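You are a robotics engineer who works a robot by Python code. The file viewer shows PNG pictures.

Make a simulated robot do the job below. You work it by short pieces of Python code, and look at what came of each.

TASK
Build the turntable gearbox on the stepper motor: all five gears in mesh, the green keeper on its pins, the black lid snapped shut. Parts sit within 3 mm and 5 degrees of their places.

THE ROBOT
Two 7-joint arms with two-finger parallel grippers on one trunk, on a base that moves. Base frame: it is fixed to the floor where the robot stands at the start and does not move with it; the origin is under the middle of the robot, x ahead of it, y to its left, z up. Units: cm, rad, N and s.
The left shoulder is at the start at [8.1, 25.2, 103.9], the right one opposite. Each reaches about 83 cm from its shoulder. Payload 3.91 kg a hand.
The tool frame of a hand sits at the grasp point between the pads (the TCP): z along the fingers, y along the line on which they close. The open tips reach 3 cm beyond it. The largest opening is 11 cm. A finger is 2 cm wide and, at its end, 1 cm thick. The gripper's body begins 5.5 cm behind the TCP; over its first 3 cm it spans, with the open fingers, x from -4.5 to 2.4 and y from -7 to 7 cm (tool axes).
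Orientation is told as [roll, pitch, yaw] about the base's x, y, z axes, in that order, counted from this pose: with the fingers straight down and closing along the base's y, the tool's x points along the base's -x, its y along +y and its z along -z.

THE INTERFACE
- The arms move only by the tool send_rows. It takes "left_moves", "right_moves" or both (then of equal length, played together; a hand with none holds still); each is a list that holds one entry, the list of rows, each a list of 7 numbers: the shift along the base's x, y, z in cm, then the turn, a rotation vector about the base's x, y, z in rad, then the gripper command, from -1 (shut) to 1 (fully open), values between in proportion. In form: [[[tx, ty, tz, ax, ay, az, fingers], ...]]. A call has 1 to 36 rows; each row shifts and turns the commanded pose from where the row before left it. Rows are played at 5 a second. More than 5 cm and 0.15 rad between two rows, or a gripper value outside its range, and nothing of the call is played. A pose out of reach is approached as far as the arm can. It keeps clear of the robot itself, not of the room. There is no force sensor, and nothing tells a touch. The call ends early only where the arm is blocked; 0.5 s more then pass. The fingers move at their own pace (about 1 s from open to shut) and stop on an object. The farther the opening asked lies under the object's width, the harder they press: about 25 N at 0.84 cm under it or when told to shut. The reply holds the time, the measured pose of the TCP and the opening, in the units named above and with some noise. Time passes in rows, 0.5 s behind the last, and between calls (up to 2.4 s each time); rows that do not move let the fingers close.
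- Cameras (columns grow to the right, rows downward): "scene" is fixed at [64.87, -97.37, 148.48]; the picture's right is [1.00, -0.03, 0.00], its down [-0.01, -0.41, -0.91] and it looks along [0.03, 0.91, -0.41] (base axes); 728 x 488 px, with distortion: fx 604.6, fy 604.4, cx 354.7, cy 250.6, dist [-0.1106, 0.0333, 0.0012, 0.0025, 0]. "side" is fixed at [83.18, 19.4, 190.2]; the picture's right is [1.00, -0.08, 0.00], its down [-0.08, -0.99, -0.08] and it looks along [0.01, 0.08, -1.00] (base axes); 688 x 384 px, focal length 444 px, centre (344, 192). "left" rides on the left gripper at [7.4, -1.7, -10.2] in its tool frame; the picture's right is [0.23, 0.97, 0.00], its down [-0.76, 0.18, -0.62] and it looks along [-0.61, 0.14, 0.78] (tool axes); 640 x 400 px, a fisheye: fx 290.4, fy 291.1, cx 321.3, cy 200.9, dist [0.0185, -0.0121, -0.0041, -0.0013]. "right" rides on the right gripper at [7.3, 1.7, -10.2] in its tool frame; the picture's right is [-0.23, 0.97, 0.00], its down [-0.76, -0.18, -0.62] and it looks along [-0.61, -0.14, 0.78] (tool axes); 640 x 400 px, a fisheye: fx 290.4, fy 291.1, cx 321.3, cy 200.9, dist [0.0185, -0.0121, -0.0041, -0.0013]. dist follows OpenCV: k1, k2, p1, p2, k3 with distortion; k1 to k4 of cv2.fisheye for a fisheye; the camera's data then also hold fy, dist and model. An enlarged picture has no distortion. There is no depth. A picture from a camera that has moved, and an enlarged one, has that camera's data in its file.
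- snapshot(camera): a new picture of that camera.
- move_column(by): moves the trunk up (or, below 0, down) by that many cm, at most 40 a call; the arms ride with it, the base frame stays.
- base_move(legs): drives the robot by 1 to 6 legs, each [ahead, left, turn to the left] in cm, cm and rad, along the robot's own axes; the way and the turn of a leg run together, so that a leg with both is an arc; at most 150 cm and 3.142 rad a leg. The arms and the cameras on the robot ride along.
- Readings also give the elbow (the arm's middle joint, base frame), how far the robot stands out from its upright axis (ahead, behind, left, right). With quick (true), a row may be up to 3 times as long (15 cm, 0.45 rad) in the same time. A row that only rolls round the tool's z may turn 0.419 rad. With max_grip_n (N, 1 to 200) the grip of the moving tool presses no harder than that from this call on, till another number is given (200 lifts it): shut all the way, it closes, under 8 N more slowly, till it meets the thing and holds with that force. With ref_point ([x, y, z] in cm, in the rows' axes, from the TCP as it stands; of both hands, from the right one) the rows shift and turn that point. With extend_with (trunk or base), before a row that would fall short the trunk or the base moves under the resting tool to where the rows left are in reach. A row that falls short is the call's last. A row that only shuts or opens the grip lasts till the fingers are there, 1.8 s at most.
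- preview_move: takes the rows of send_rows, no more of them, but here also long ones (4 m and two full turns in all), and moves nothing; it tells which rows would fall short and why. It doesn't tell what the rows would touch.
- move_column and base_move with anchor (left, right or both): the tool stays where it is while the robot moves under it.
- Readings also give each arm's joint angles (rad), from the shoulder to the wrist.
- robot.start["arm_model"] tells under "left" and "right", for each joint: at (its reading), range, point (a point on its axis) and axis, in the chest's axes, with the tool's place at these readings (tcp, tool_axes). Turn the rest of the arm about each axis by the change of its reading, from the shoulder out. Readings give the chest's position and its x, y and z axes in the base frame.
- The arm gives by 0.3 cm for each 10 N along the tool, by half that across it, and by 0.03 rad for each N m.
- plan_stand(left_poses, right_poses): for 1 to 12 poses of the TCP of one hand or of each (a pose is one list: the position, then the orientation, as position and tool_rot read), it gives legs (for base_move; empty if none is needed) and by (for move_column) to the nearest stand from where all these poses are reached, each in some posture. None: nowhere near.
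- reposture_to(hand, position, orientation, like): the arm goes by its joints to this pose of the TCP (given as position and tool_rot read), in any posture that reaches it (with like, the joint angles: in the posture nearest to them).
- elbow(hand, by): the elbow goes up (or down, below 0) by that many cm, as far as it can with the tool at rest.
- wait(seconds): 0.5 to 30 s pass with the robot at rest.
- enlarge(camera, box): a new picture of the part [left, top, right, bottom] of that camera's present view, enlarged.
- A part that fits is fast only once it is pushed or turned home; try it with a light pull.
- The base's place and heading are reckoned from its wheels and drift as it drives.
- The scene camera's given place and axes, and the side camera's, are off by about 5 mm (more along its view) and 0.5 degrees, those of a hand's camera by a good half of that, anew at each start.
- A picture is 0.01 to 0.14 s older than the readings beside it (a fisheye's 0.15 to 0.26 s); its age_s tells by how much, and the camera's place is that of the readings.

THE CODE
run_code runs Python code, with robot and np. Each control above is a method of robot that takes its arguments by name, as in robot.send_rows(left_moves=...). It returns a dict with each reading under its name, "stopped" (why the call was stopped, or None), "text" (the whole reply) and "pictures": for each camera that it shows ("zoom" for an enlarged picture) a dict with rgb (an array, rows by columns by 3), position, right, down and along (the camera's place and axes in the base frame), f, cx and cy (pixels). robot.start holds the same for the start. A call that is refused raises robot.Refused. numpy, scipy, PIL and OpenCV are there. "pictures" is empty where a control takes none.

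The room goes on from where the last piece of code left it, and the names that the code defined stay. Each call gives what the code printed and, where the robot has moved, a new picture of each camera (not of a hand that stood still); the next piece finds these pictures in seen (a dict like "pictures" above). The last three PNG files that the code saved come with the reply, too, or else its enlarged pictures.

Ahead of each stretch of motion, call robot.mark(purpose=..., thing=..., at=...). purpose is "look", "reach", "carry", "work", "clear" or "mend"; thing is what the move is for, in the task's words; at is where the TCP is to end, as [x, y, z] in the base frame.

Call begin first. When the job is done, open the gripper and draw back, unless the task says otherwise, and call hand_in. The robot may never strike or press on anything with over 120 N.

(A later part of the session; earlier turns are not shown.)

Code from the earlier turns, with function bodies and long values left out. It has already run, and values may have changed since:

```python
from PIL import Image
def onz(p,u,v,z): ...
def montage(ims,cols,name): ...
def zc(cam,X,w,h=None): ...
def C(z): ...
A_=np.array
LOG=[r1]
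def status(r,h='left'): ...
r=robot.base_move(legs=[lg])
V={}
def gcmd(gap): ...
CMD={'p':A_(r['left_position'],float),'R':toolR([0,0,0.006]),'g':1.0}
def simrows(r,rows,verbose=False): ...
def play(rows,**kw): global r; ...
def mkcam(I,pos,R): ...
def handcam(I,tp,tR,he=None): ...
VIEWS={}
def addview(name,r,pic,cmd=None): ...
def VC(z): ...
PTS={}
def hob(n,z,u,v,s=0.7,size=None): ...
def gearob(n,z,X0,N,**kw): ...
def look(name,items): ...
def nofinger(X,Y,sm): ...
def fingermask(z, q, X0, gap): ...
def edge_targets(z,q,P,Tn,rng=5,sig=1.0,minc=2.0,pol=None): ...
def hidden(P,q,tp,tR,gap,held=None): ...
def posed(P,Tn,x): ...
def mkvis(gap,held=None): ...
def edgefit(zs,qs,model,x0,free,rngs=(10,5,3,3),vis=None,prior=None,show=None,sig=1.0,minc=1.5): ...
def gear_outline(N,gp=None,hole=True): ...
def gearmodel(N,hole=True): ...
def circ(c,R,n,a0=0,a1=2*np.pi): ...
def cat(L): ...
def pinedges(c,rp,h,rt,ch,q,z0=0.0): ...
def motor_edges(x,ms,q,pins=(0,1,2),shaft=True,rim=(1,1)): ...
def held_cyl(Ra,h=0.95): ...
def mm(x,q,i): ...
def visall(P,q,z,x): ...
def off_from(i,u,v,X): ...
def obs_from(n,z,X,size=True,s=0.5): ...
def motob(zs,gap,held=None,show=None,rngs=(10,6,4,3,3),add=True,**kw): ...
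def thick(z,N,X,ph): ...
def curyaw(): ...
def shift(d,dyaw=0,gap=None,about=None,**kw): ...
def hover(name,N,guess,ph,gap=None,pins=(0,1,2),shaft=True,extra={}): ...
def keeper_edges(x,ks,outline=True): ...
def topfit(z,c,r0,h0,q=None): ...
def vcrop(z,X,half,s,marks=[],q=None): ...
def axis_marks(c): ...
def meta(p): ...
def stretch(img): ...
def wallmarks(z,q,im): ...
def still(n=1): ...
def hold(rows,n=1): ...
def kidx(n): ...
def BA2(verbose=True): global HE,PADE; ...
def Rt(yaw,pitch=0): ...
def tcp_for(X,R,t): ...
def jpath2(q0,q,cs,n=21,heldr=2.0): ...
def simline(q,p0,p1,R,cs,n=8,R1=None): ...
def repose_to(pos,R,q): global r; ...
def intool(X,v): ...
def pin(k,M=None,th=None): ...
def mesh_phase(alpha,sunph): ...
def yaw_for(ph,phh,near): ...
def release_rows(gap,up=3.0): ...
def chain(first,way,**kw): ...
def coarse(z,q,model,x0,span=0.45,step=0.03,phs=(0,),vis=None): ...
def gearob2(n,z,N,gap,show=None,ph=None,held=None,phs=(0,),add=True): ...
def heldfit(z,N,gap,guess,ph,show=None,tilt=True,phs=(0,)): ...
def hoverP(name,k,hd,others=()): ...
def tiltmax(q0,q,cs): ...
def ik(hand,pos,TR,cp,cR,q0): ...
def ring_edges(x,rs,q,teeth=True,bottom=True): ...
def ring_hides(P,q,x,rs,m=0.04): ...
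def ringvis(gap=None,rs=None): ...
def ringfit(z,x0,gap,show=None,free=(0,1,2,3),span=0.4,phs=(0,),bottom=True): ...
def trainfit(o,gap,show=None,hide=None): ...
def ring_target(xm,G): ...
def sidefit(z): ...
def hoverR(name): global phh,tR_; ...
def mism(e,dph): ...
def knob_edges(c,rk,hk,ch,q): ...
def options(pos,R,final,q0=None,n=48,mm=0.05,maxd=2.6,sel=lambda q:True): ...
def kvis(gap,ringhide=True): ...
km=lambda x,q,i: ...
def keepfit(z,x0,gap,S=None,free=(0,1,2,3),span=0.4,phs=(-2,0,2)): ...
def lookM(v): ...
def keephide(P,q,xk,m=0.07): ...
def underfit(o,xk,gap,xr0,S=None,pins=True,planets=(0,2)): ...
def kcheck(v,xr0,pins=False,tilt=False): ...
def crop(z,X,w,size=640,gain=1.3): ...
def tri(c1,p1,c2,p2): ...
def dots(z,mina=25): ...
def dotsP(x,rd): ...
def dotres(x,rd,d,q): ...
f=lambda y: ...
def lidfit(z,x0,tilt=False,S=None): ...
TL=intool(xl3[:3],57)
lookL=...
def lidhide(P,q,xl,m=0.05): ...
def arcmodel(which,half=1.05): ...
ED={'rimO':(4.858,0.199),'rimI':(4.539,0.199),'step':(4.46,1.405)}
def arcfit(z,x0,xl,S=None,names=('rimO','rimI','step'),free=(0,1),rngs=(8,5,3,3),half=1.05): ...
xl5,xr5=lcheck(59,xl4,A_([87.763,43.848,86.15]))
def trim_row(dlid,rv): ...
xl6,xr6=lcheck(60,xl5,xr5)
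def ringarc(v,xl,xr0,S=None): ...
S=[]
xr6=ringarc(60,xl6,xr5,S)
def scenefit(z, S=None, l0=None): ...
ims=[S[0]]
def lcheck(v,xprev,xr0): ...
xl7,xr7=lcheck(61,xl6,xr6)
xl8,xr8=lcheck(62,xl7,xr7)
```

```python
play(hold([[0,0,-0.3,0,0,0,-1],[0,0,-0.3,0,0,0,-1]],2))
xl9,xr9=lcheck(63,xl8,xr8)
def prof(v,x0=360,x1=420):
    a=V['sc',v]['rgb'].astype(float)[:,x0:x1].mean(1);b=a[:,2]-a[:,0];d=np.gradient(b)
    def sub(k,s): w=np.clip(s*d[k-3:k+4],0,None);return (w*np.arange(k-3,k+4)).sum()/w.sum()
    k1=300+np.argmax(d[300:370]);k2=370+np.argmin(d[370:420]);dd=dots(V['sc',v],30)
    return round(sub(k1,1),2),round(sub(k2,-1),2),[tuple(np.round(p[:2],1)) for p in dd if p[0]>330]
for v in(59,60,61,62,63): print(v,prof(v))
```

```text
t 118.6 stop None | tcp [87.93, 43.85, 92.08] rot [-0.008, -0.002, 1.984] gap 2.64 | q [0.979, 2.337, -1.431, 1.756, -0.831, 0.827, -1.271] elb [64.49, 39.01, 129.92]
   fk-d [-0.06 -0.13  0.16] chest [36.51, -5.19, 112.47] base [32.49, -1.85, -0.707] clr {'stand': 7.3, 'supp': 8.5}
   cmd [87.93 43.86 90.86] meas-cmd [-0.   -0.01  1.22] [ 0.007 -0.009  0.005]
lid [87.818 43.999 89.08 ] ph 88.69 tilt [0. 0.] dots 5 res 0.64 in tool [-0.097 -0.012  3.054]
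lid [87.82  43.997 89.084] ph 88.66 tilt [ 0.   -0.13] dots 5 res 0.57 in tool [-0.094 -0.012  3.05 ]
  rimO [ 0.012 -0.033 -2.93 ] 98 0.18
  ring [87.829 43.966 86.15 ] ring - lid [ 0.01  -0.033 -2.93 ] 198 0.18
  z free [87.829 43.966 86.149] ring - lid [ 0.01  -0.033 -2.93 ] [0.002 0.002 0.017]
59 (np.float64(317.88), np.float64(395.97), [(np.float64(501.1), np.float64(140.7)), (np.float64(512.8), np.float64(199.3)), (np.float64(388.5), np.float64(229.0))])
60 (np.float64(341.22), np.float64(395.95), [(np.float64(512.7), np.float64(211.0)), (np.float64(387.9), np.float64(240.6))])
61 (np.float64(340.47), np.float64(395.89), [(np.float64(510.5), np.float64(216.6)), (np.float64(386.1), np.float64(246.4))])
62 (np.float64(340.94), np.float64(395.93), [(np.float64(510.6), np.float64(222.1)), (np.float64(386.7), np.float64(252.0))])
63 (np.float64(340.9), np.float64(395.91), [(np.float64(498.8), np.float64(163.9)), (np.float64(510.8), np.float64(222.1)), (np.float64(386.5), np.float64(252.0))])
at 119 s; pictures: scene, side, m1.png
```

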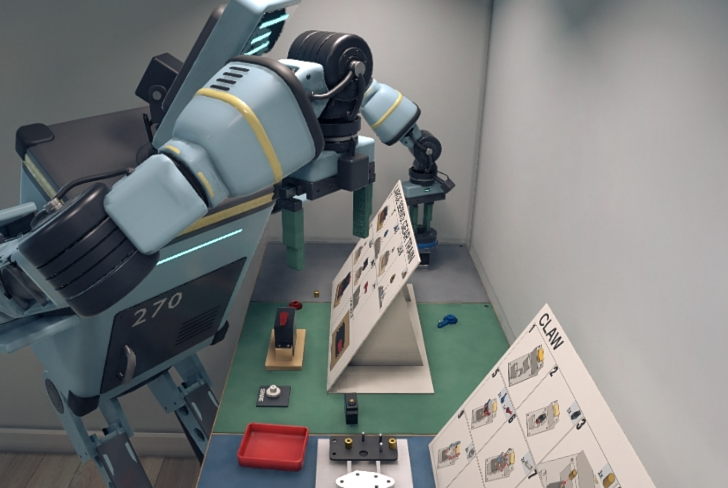

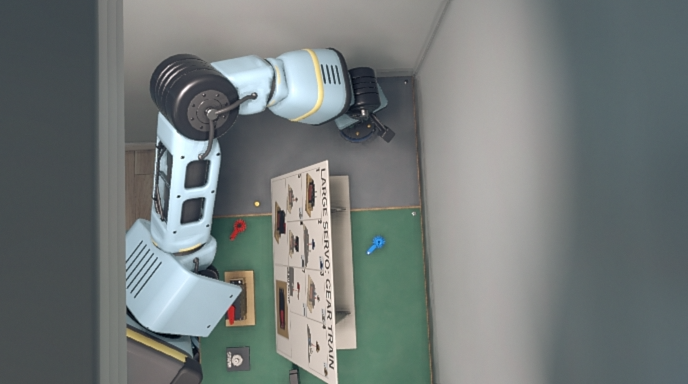

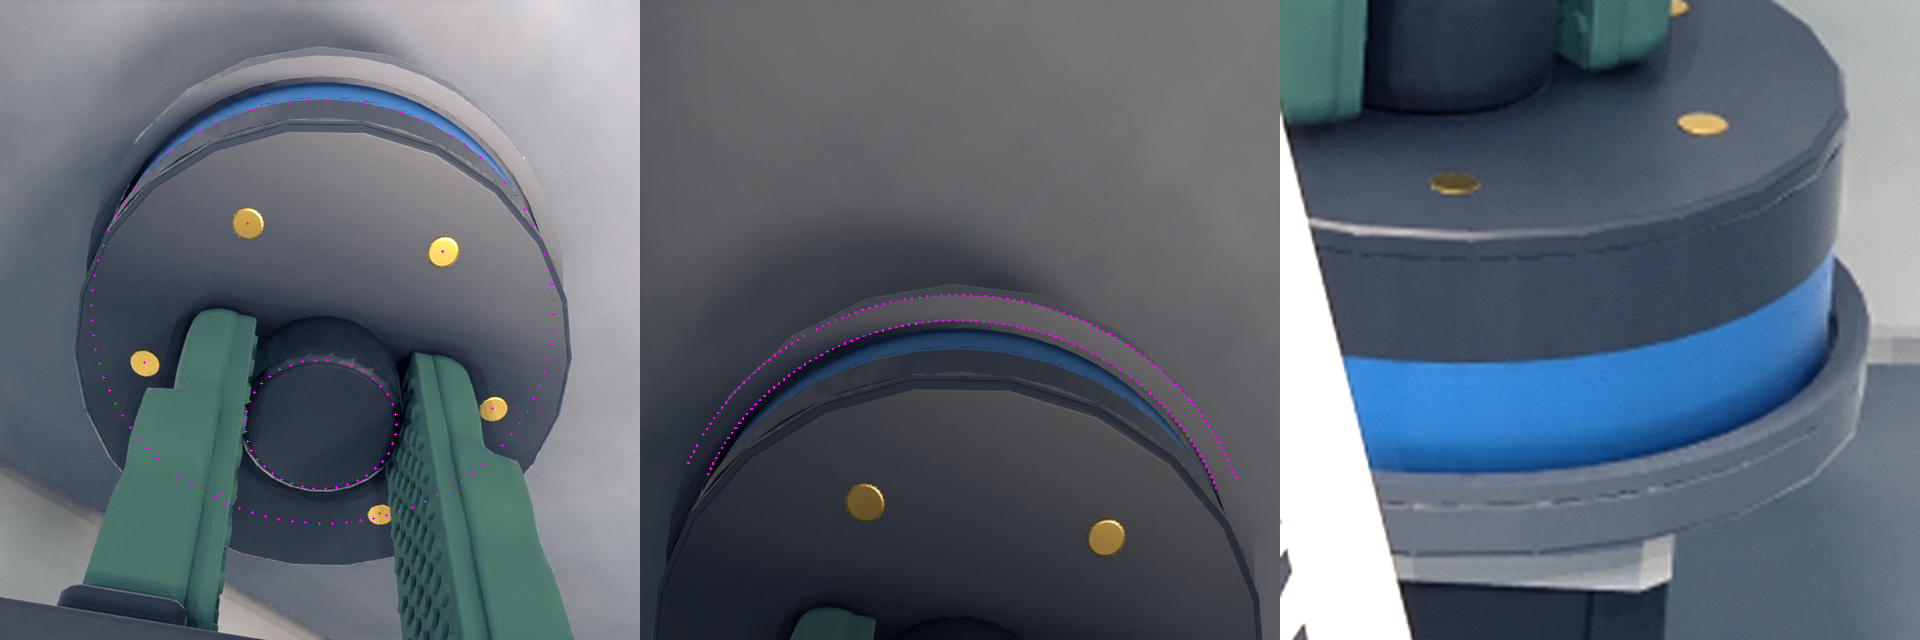

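```python
play(hold([[0,0,0.6,0,0,0,-1],[0,0,0.55,0,0,0,-1],[0,0,0.29,0,0,0,-1]],2))
xl10,xr10=lcheck(64,xl9,xr9)
for v in(61,63,64): print(v,prof(v))
ims=[Image.fromarray(np.clip(V['sc',v]['rgb']*1.8,0,255).astype(np.uint8)).crop((300,160,620,480)).resize((640,640),Image.BICUBIC) for v in(61,63,64)]
montage(ims,3,'m2.png')
```

```text
t 119.7 stop None | tcp [87.94, 43.72, 92.32] rot [-0.004, 0.001, 1.983] gap 2.64 | q [0.981, 2.347, -1.429, 1.763, -0.827, 0.834, -1.274] elb [64.03, 38.4, 130.22]
   fk-d [-0.14  0.12 -0.12] chest [36.68, -4.94, 112.25] base [32.49, -1.85, -0.707] clr {'stand': 7.4, 'supp': 8.6}
   cmd [87.93 43.86 92.3 ] meas-cmd [ 0.01 -0.14  0.02] [ 0.003 -0.006  0.004]
lid [87.775 43.971 89.221] ph 88.54 tilt [0. 0.] dots 5 res 0.70 in tool [-0.099 -0.012  3.053]
lid [87.778 43.967 89.228] ph 88.58 tilt [-0.33  0.02] dots 5 res 0.55 in tool [-0.094 -0.013  3.046]
  rimO [ 0.07  -0.003 -3.071] 97 0.17
  ring [87.843 43.968 86.15 ] ring - lid [ 0.069 -0.002 -3.071] 239 0.24
  z free [87.841 43.971 86.125] ring - lid [ 0.066  0.001 -3.095] [0.002 0.002 0.017]
61 (np.float64(340.47), np.float64(395.89), [(np.float64(510.5), np.float64(216.6)), (np.float64(386.1), np.float64(246.4))])
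63 (np.float64(340.9), np.float64(395.91), [(np.float64(498.8), np.float64(163.9)), (np.float64(510.8), np.float64(222.1)), (np.float64(386.5), np.float64(252.0))])
64 (np.float64(333.32), np.float64(395.4), [(np.float64(508.6), np.float64(215.6)), (np.float64(384.2), np.float64(244.4))])
at 120 s; pictures: scene, side, m1.png, m2.png
```

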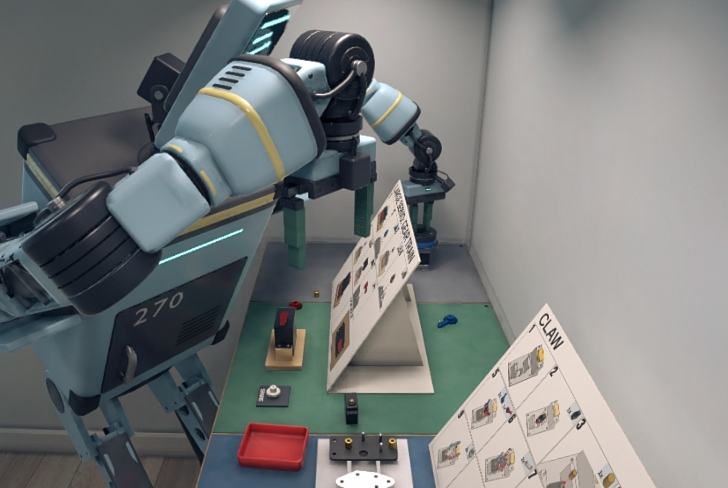

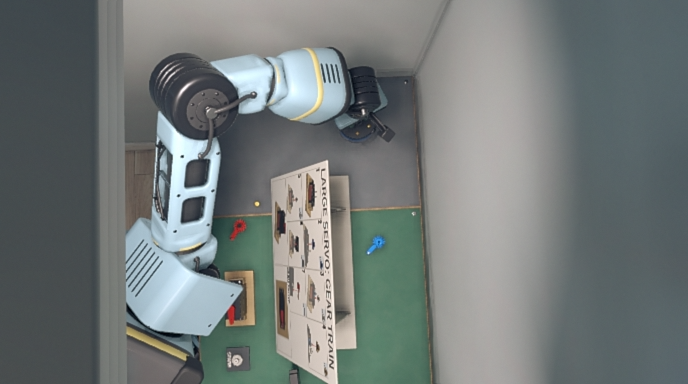

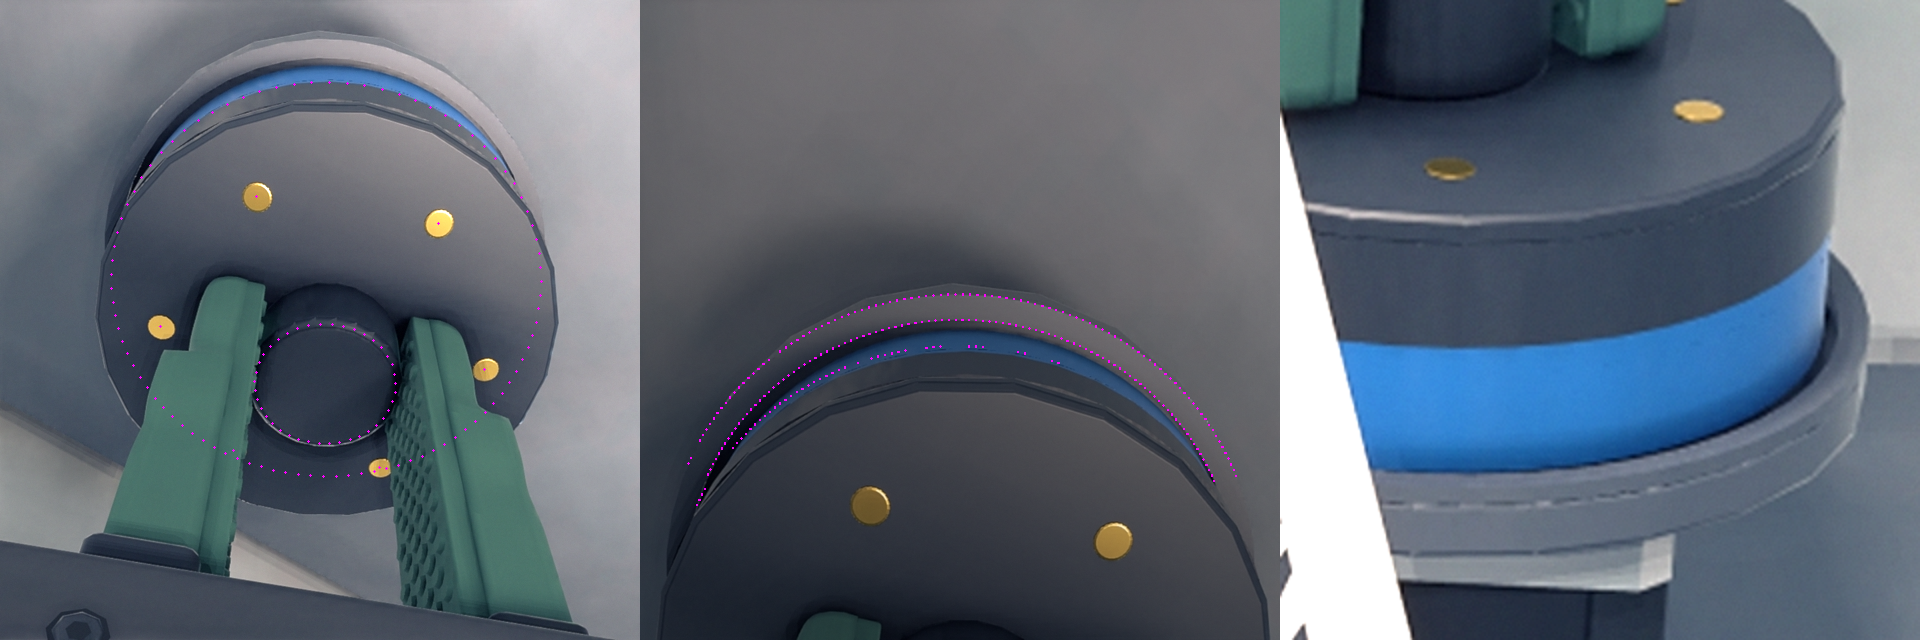

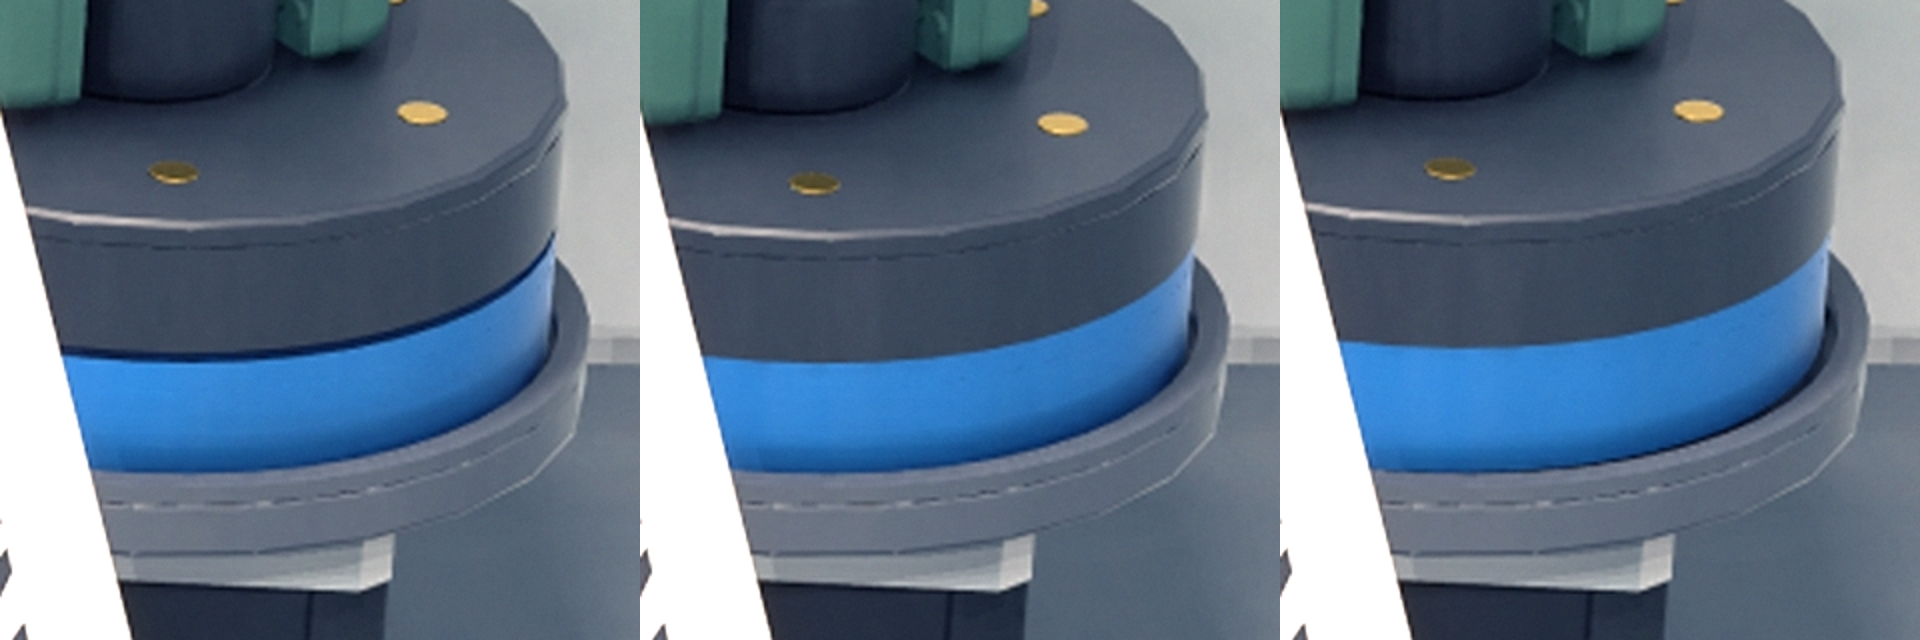

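```python
play(hold([[0.02,0,-0.25,0,0,0,-1],[0,0,-0.2,0,0,0,-1]],2))
xl11,xr11=lcheck(65,xl10,xr10)
for v in(63,65): print(v,prof(v))
```

```text
t 120.6 stop None | tcp [87.97, 43.85, 92.17] rot [-0.006, -0.001, 1.983] gap 2.64 | q [0.977, 2.342, -1.429, 1.763, -0.831, 0.829, -1.271] elb [64.24, 38.89, 130.35]
   fk-d [-0.16 -0.06 -0.14] chest [36.63, -4.97, 112.26] base [32.48, -1.85, -0.707] clr {'stand': 7.4, 'supp': 8.5}
   cmd [87.95 43.86 91.85] meas-cmd [ 0.02 -0.01  0.32] [ 0.005 -0.007  0.004]
lid [87.803 43.995 89.076] ph 88.54 tilt [0. 0.] dots 5 res 0.61 in tool [-0.097 -0.011  3.049]
lid [87.805 43.994 89.079] ph 88.54 tilt [-0.1  -0.02] dots 5 res 0.63 in tool [-0.095 -0.012  3.046]
  rimO [ 0.071  0.011 -2.926] 97 0.2
  ring [87.868 44.006 86.15 ] ring - lid [ 0.064  0.011 -2.926] 220 0.25
  z free [87.866 44.008 86.132] ring - lid [ 0.062  0.013 -2.944] [0.002 0.002 0.018]
63 (np.float64(340.9), np.float64(395.91), [(np.float64(498.8), np.float64(163.9)), (np.float64(510.8), np.float64(222.1)), (np.float64(386.5), np.float64(252.0))])
65 (np.float64(341.06), np.float64(395.93), [(np.float64(497.1), np.float64(164.8)), (np.float64(508.2), np.float64(223.0)), (np.float64(384.0), np.float64(252.3))])
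at 121 s; pictures: scene, side, m1.png
```

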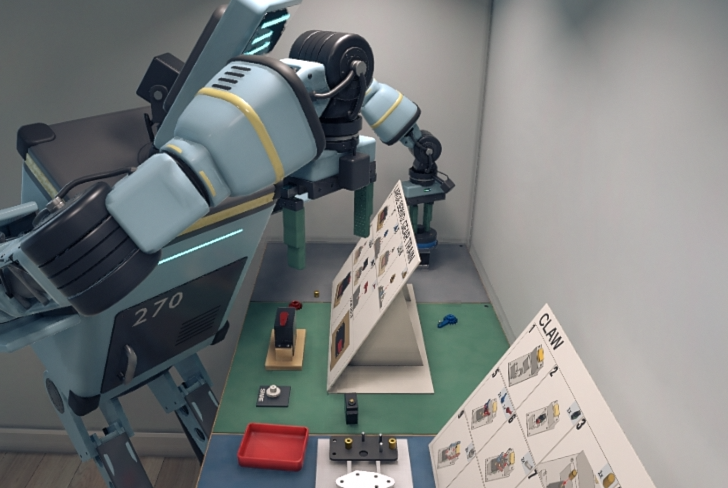

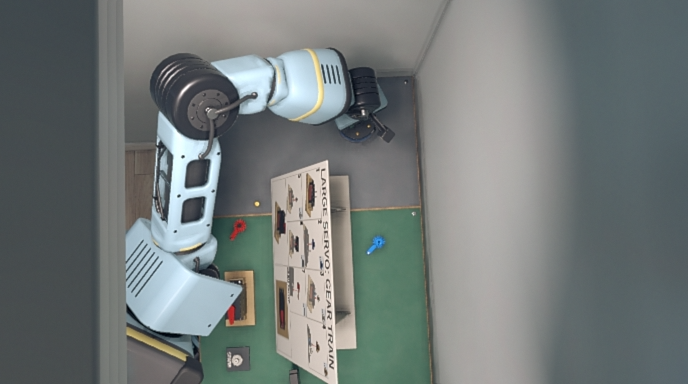

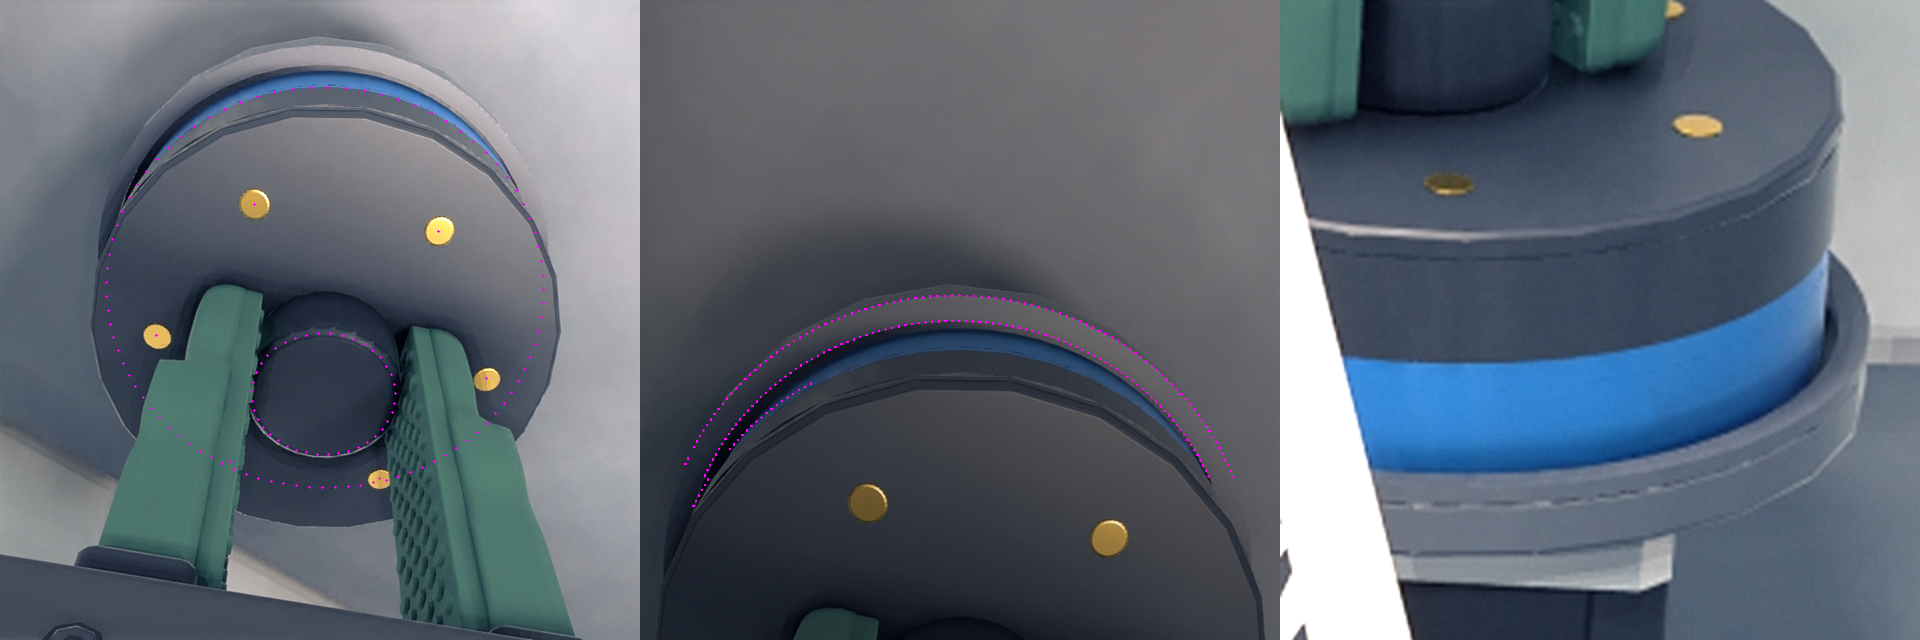

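```python
g5=gcmd(4.2)
first=[[0,0,0.15,0,0,0,-1],[0,0,0,0,0,0,g5],[0,0,0.9,0,0,0,g5]]
rows=hold(first+chain(first,[(A_([87.95,43.86,95.5]),None,7.0),(A_([87.95,43.86,102.5]),None,11.0)],v=3.2),1)
simrows(r,rows)
pv=robot.preview_move(left_moves=[rows])['text'];print(pv[:200])
if 'every row' in pv:
    robot.mark(purpose='clear',thing='black lid',at=[87.95,43.86,102.5])
    play(rows)
    o=look(66,{'lid':(PTS['mot']+[0,0,2.5],13)});S=[]
    xl12=lidfit(o['lid'],xl11,S=S);lidfit(o['lid'],xl12,tilt=True)
    zs=zc('scene',PTS['mot']+[0,0,1.2],60);V['sc',66]=zs
    print(prof(63),prof(65),prof(66))
    montage(S+[Image.fromarray(np.clip(zs['rgb']*1.6,0,255).astype(np.uint8))],2,'m1.png')
```

```text
sim end q [ 0.99  2.5  -1.28  1.7  -0.74  1.09 -1.34] elb [ 60.5  37.  133.8] worst {'stand': 7.1} jmargin 0.07 rows 9
every row is in reach
t 122.8 stop None | tcp [87.75, 43.7, 102.54] rot [0.004, 0.001, 1.983] gap 11.0 | q [0.986, 2.506, -1.283, 1.709, -0.738, 1.091, -1.333] elb [60.5, 37.1, 134.26]
   fk-d [-0.02  0.1  -0.01] chest [36.65, -4.95, 112.26] base [32.49, -1.85, -0.707] clr {'stand': 7.6}
   cmd [ 87.95  43.86 102.5 ] meas-cmd [-0.2  -0.16  0.04] [-0.001  0.001  0.004]
lid [87.823 44.029 89.49 ] ph 88.90 tilt [0. 0.] dots 6 res 0.27 in tool [-0.134 -0.279 13.107]
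lid [87.825 44.027 89.501] ph 88.97 tilt [-0.39  0.26] dots 6 res 0.07 in tool [-0.131 -0.281 13.096]
(np.float64(340.9), np.float64(395.91), [(np.float64(498.8), np.float64(163.9)), (np.float64(510.8), np.float64(222.1)), (np.float64(386.5), np.float64(252.0))]) (np.float64(341.06), np.float64(395.93), [(np.float64(497.1), np.float64(164.8)), (np.float64(508.2), np.float64(223.0)), (np.float64(384.0), np.float64(252.3))]) (np.float64(340.54), np.float64(395.87), [(np.float64(496.1), np.float64(163.0)), (np.float64(515.5), np.float64(221.9)), (np.float64(391.5), np.float64(251.3))])
at 123 s; pictures: scene, left, side, m1.png
```

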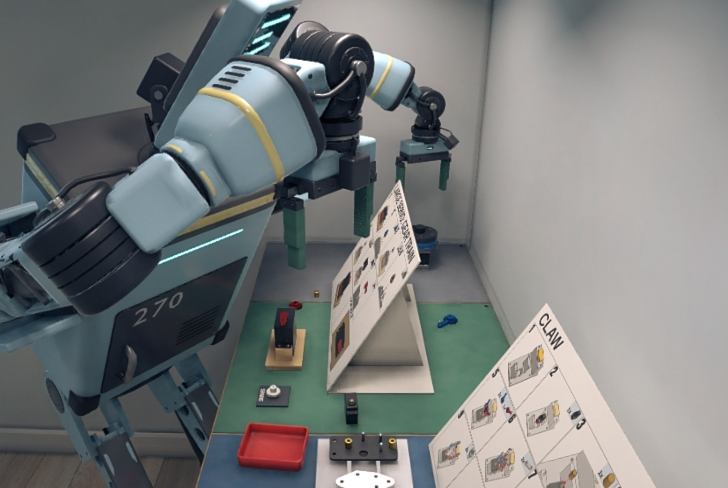

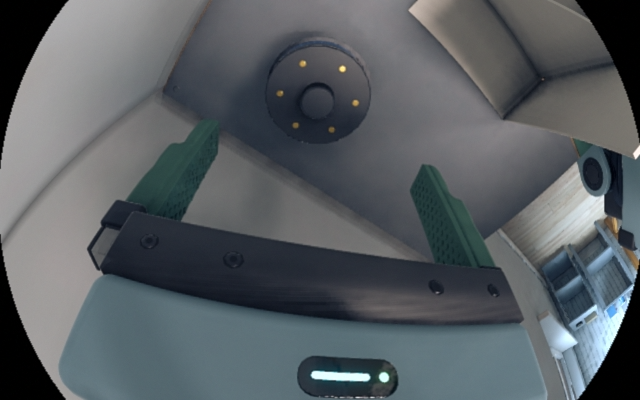

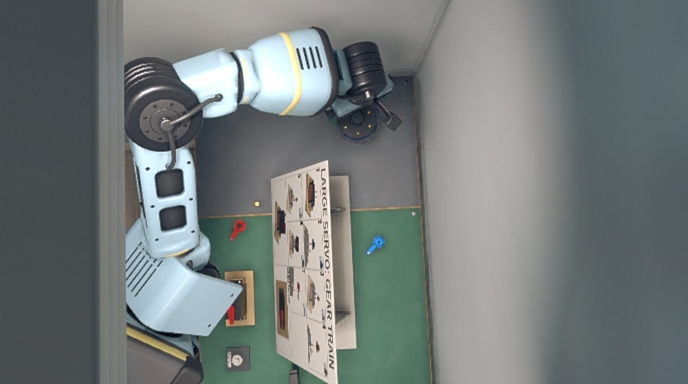

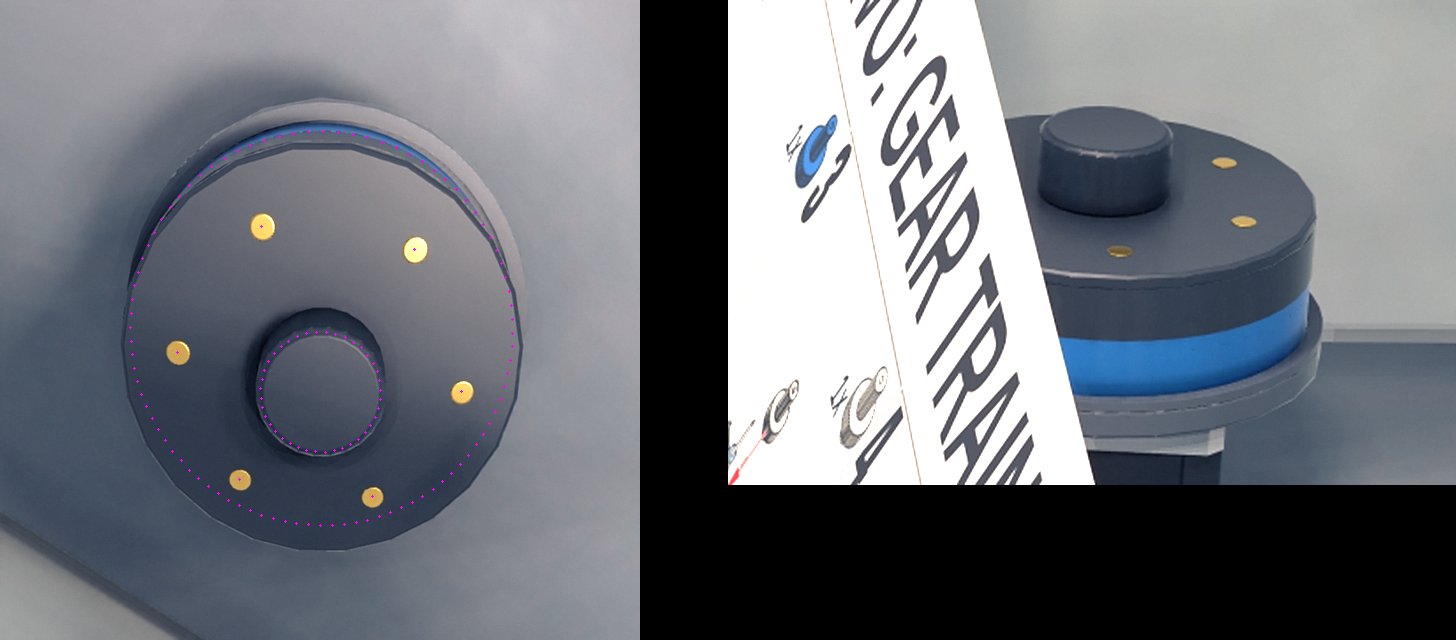

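```python
def final(v):
    global xl12
    o=look(v,{'lid':(PTS['mot']+[0,0,2.5],13),'near':(PTS['mot']+[0,0,1.0]+4.2*CMD['R']@A_([0.975,-0.224,0]),8.5)});S=[]
    q=VC(o['lid']);d=dots(o['lid'],60);P=A_([np.ravel(onz(q,u,v_,89.08)) for u,v_,_ in d])[:,:2];c=P.mean(0)
    ph=np.angle(np.exp(6j*np.arctan2(*(P-c).T[::-1])).mean())/6
    xl12=lidfit(o['lid'],np.r_[c,89.08,ph,0,0],S=S);lidfit(o['lid'],xl12,tilt=True)
    ringarc(v,xl12,A_([xl12[0],xl12[1],xl12[2]-2.93]),S)
    zs=zc('scene',PTS['mot']+[0,0,1.2],60);V['sc',v]=zs;print(prof(v))
    return [S[0],Image.fromarray(np.clip(zs['rgb']*1.6,0,255).astype(np.uint8)).resize((640,426))]
a=final(67)
r=robot.wait(seconds=2.0);LOG.append(r);status(r)
b=final(68)
montage(a+b,2,'m1.png')
```

```text
lid [87.824 44.025 89.499] ph 28.90 tilt [0. 0.] dots 6 res 0.27 in tool [-0.129 -0.279 13.097]
lid [87.826 44.023 89.507] ph 28.94 tilt [-0.25  0.16] dots 6 res 0.14 in tool [-0.127 -0.28  13.09 ]
  rimO [-0.081 -0.041 -2.93 ] 98 0.21
  ring [87.742 43.984 86.569] ring - lid [-0.082 -0.041 -2.93 ] 200 0.23
  z free [87.735 43.988 86.502] ring - lid [-0.089 -0.037 -2.998] [0.003 0.002 0.031]
(np.float64(340.53), np.float64(395.88), [(np.float64(496.0), np.float64(163.0)), (np.float64(515.6), np.float64(221.9)), (np.float64(391.5), np.float64(251.4))])
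t 124.8 stop None | tcp [87.75, 43.7, 102.49] rot [0.004, 0.001, 1.983] gap 11.0 | q [0.986, 2.505, -1.283, 1.709, -0.738, 1.089, -1.333] elb [60.5, 37.1, 134.26]
   fk-d [ 0.03  0.1  -0.01] chest [36.66, -4.94, 112.26] base [32.49, -1.85, -0.707] clr {'stand': 7.6}
lid [87.875 43.963 89.029] ph 28.83 tilt [0. 0.] dots 6 res 0.15 in tool [-0.09  -0.283 13.49 ]
lid [87.876 43.961 89.036] ph 28.85 tilt [-0.16  0.05] dots 6 res 0.09 in tool [-0.088 -0.283 13.483]
  rimO [-0.09 -0.04 -2.93] 97 0.21
  ring [87.784 43.922 86.099] ring - lid [-0.091 -0.04  -2.93 ] 197 0.23
  z free [87.781 43.924 86.064] ring - lid [-0.094 -0.038 -2.965] [0.003 0.002 0.031]
(np.float64(340.53), np.float64(395.89), [(np.float64(496.0), np.float64(163.0)), (np.float64(515.5), np.float64(221.9)), (np.float64(391.5), np.float64(251.4))])
at 125 s; pictures: scene, side, m1.png
```

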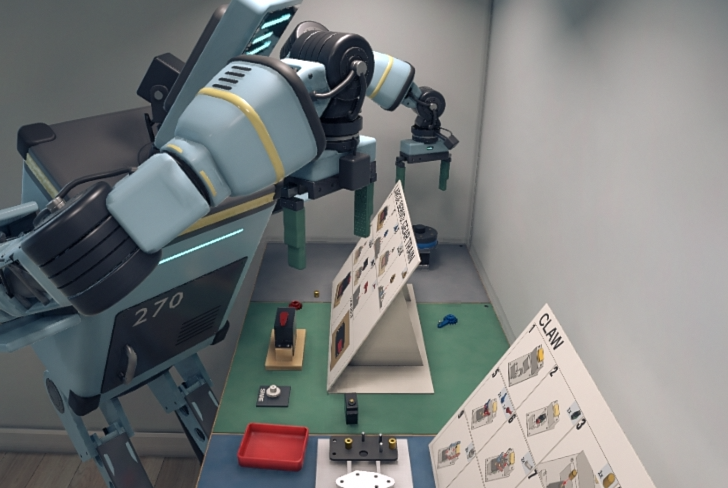

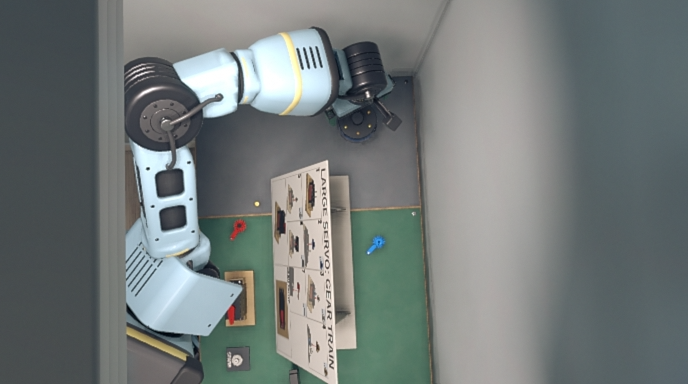

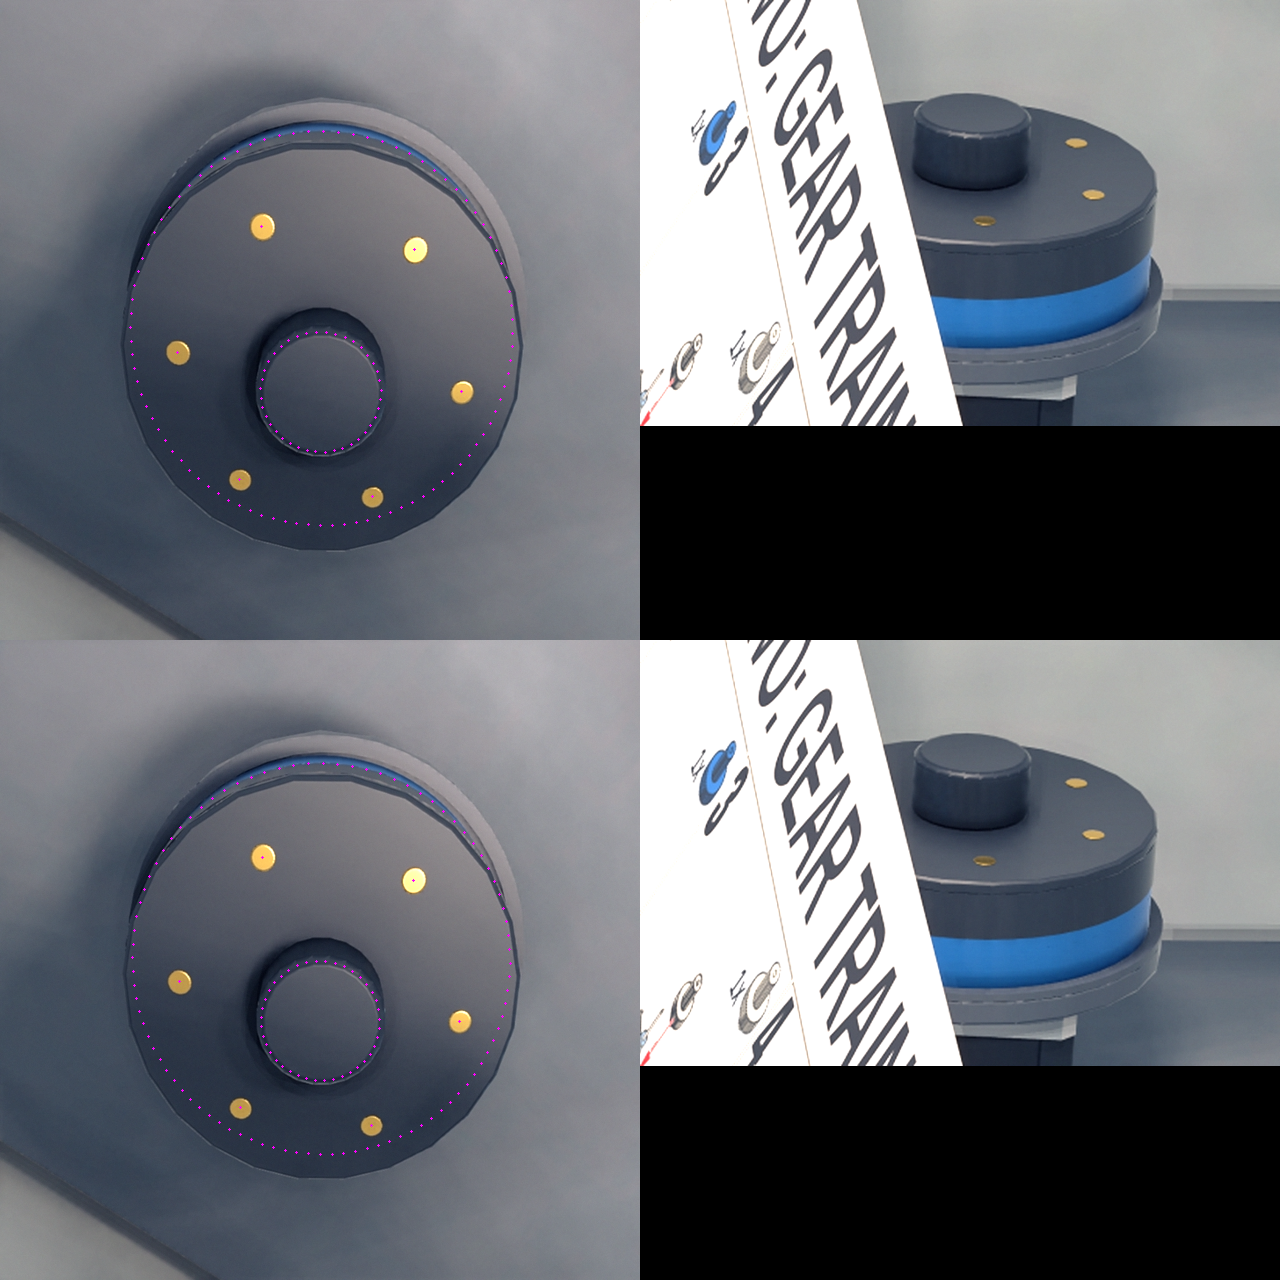

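```python
ims=[]
for cam,box in(('scene',(180,160,660,488)),('side',(180,60,460,384))):
    a=robot.start['pictures'][cam]['rgb'];b=robot.snapshot(camera=cam)['pictures'][cam]['rgb']
    for x in(a,b):
        im=Image.fromarray(x.astype(np.uint8)).crop(box);ims.append(im.resize((int(im.width*640/im.height),640),Image.BICUBIC))
montage(ims,2,'m1.png')
```

```text
at 125 s; pictures: m1.png
```

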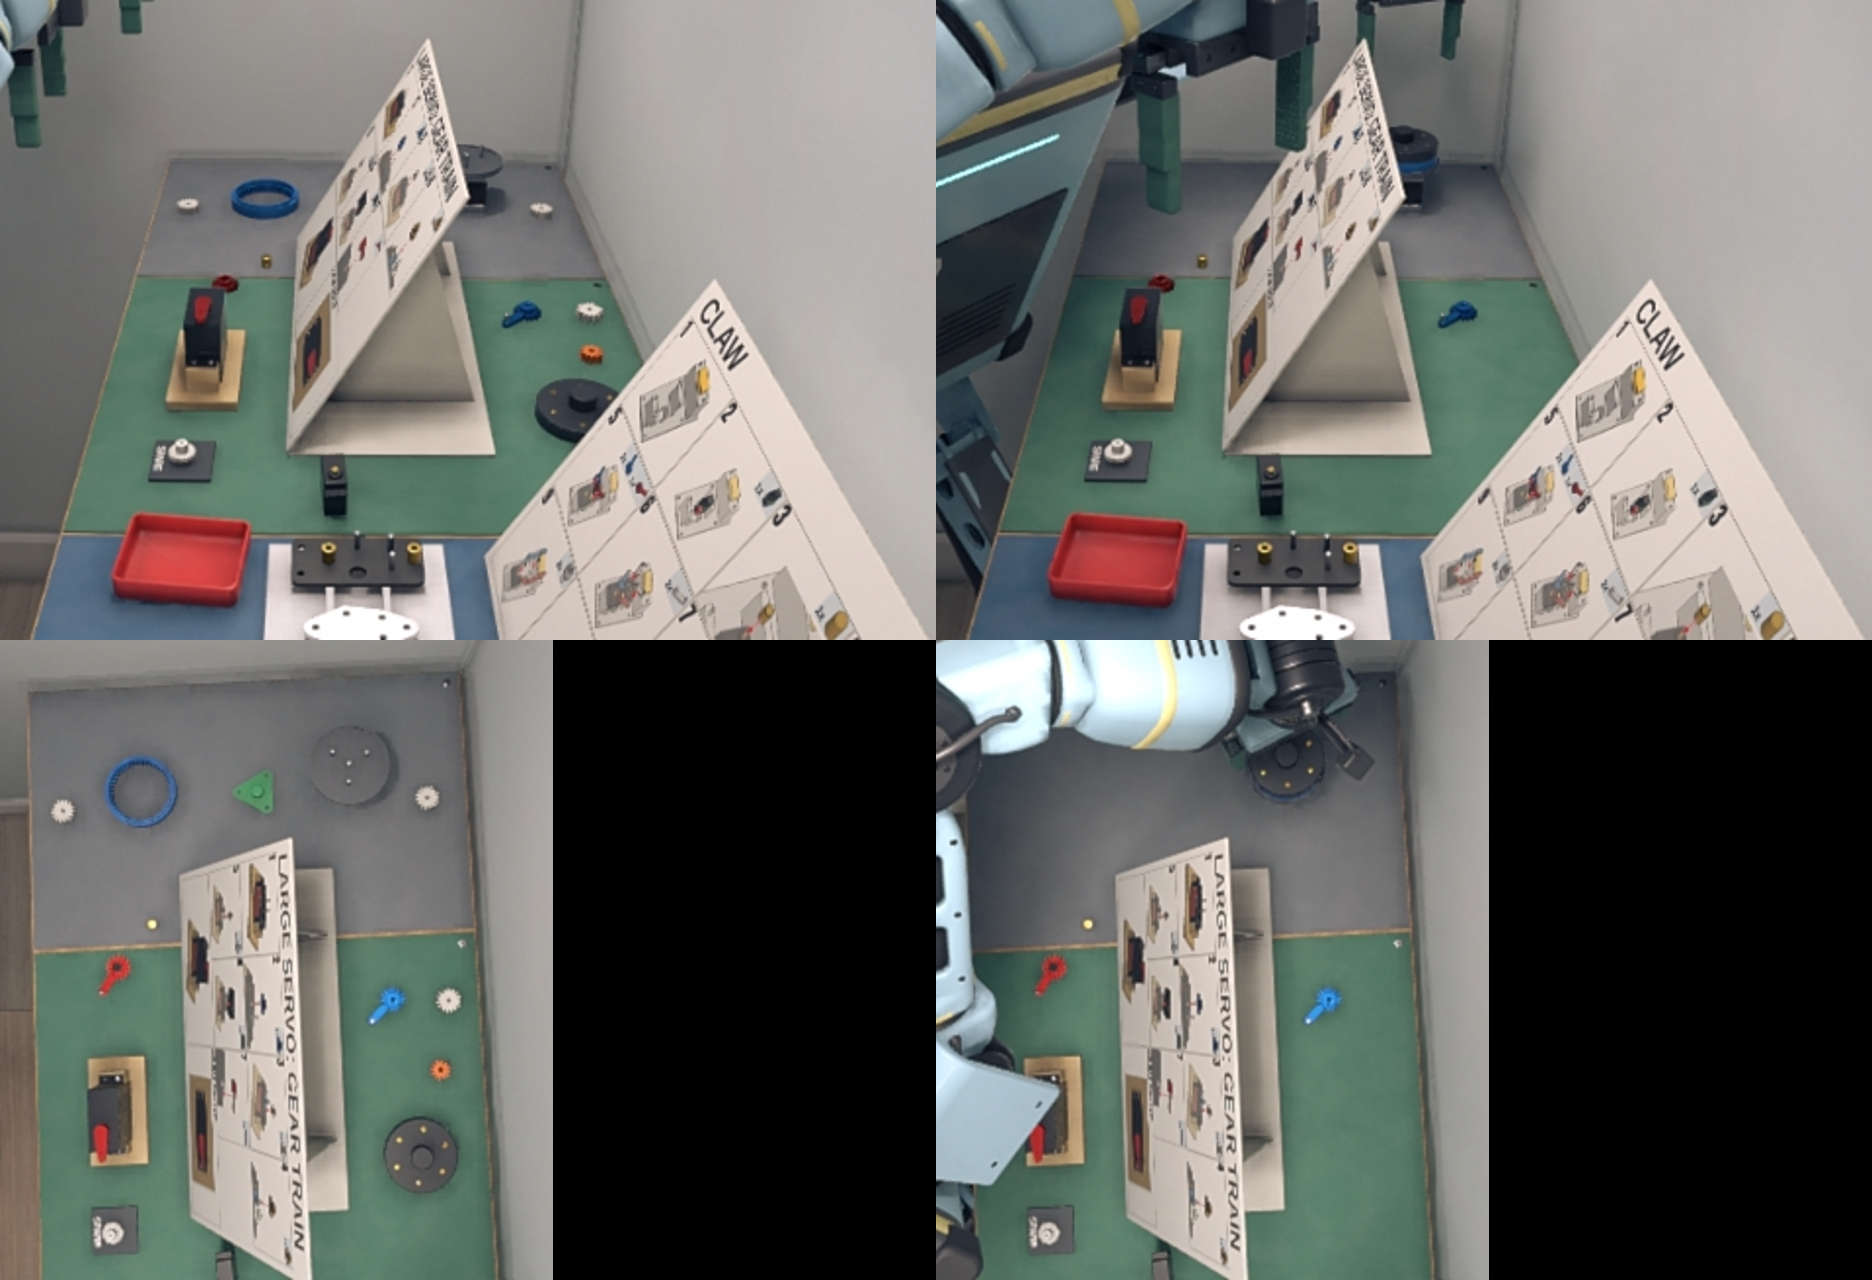

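Request:
hand_in()

```text
Handed in.
```

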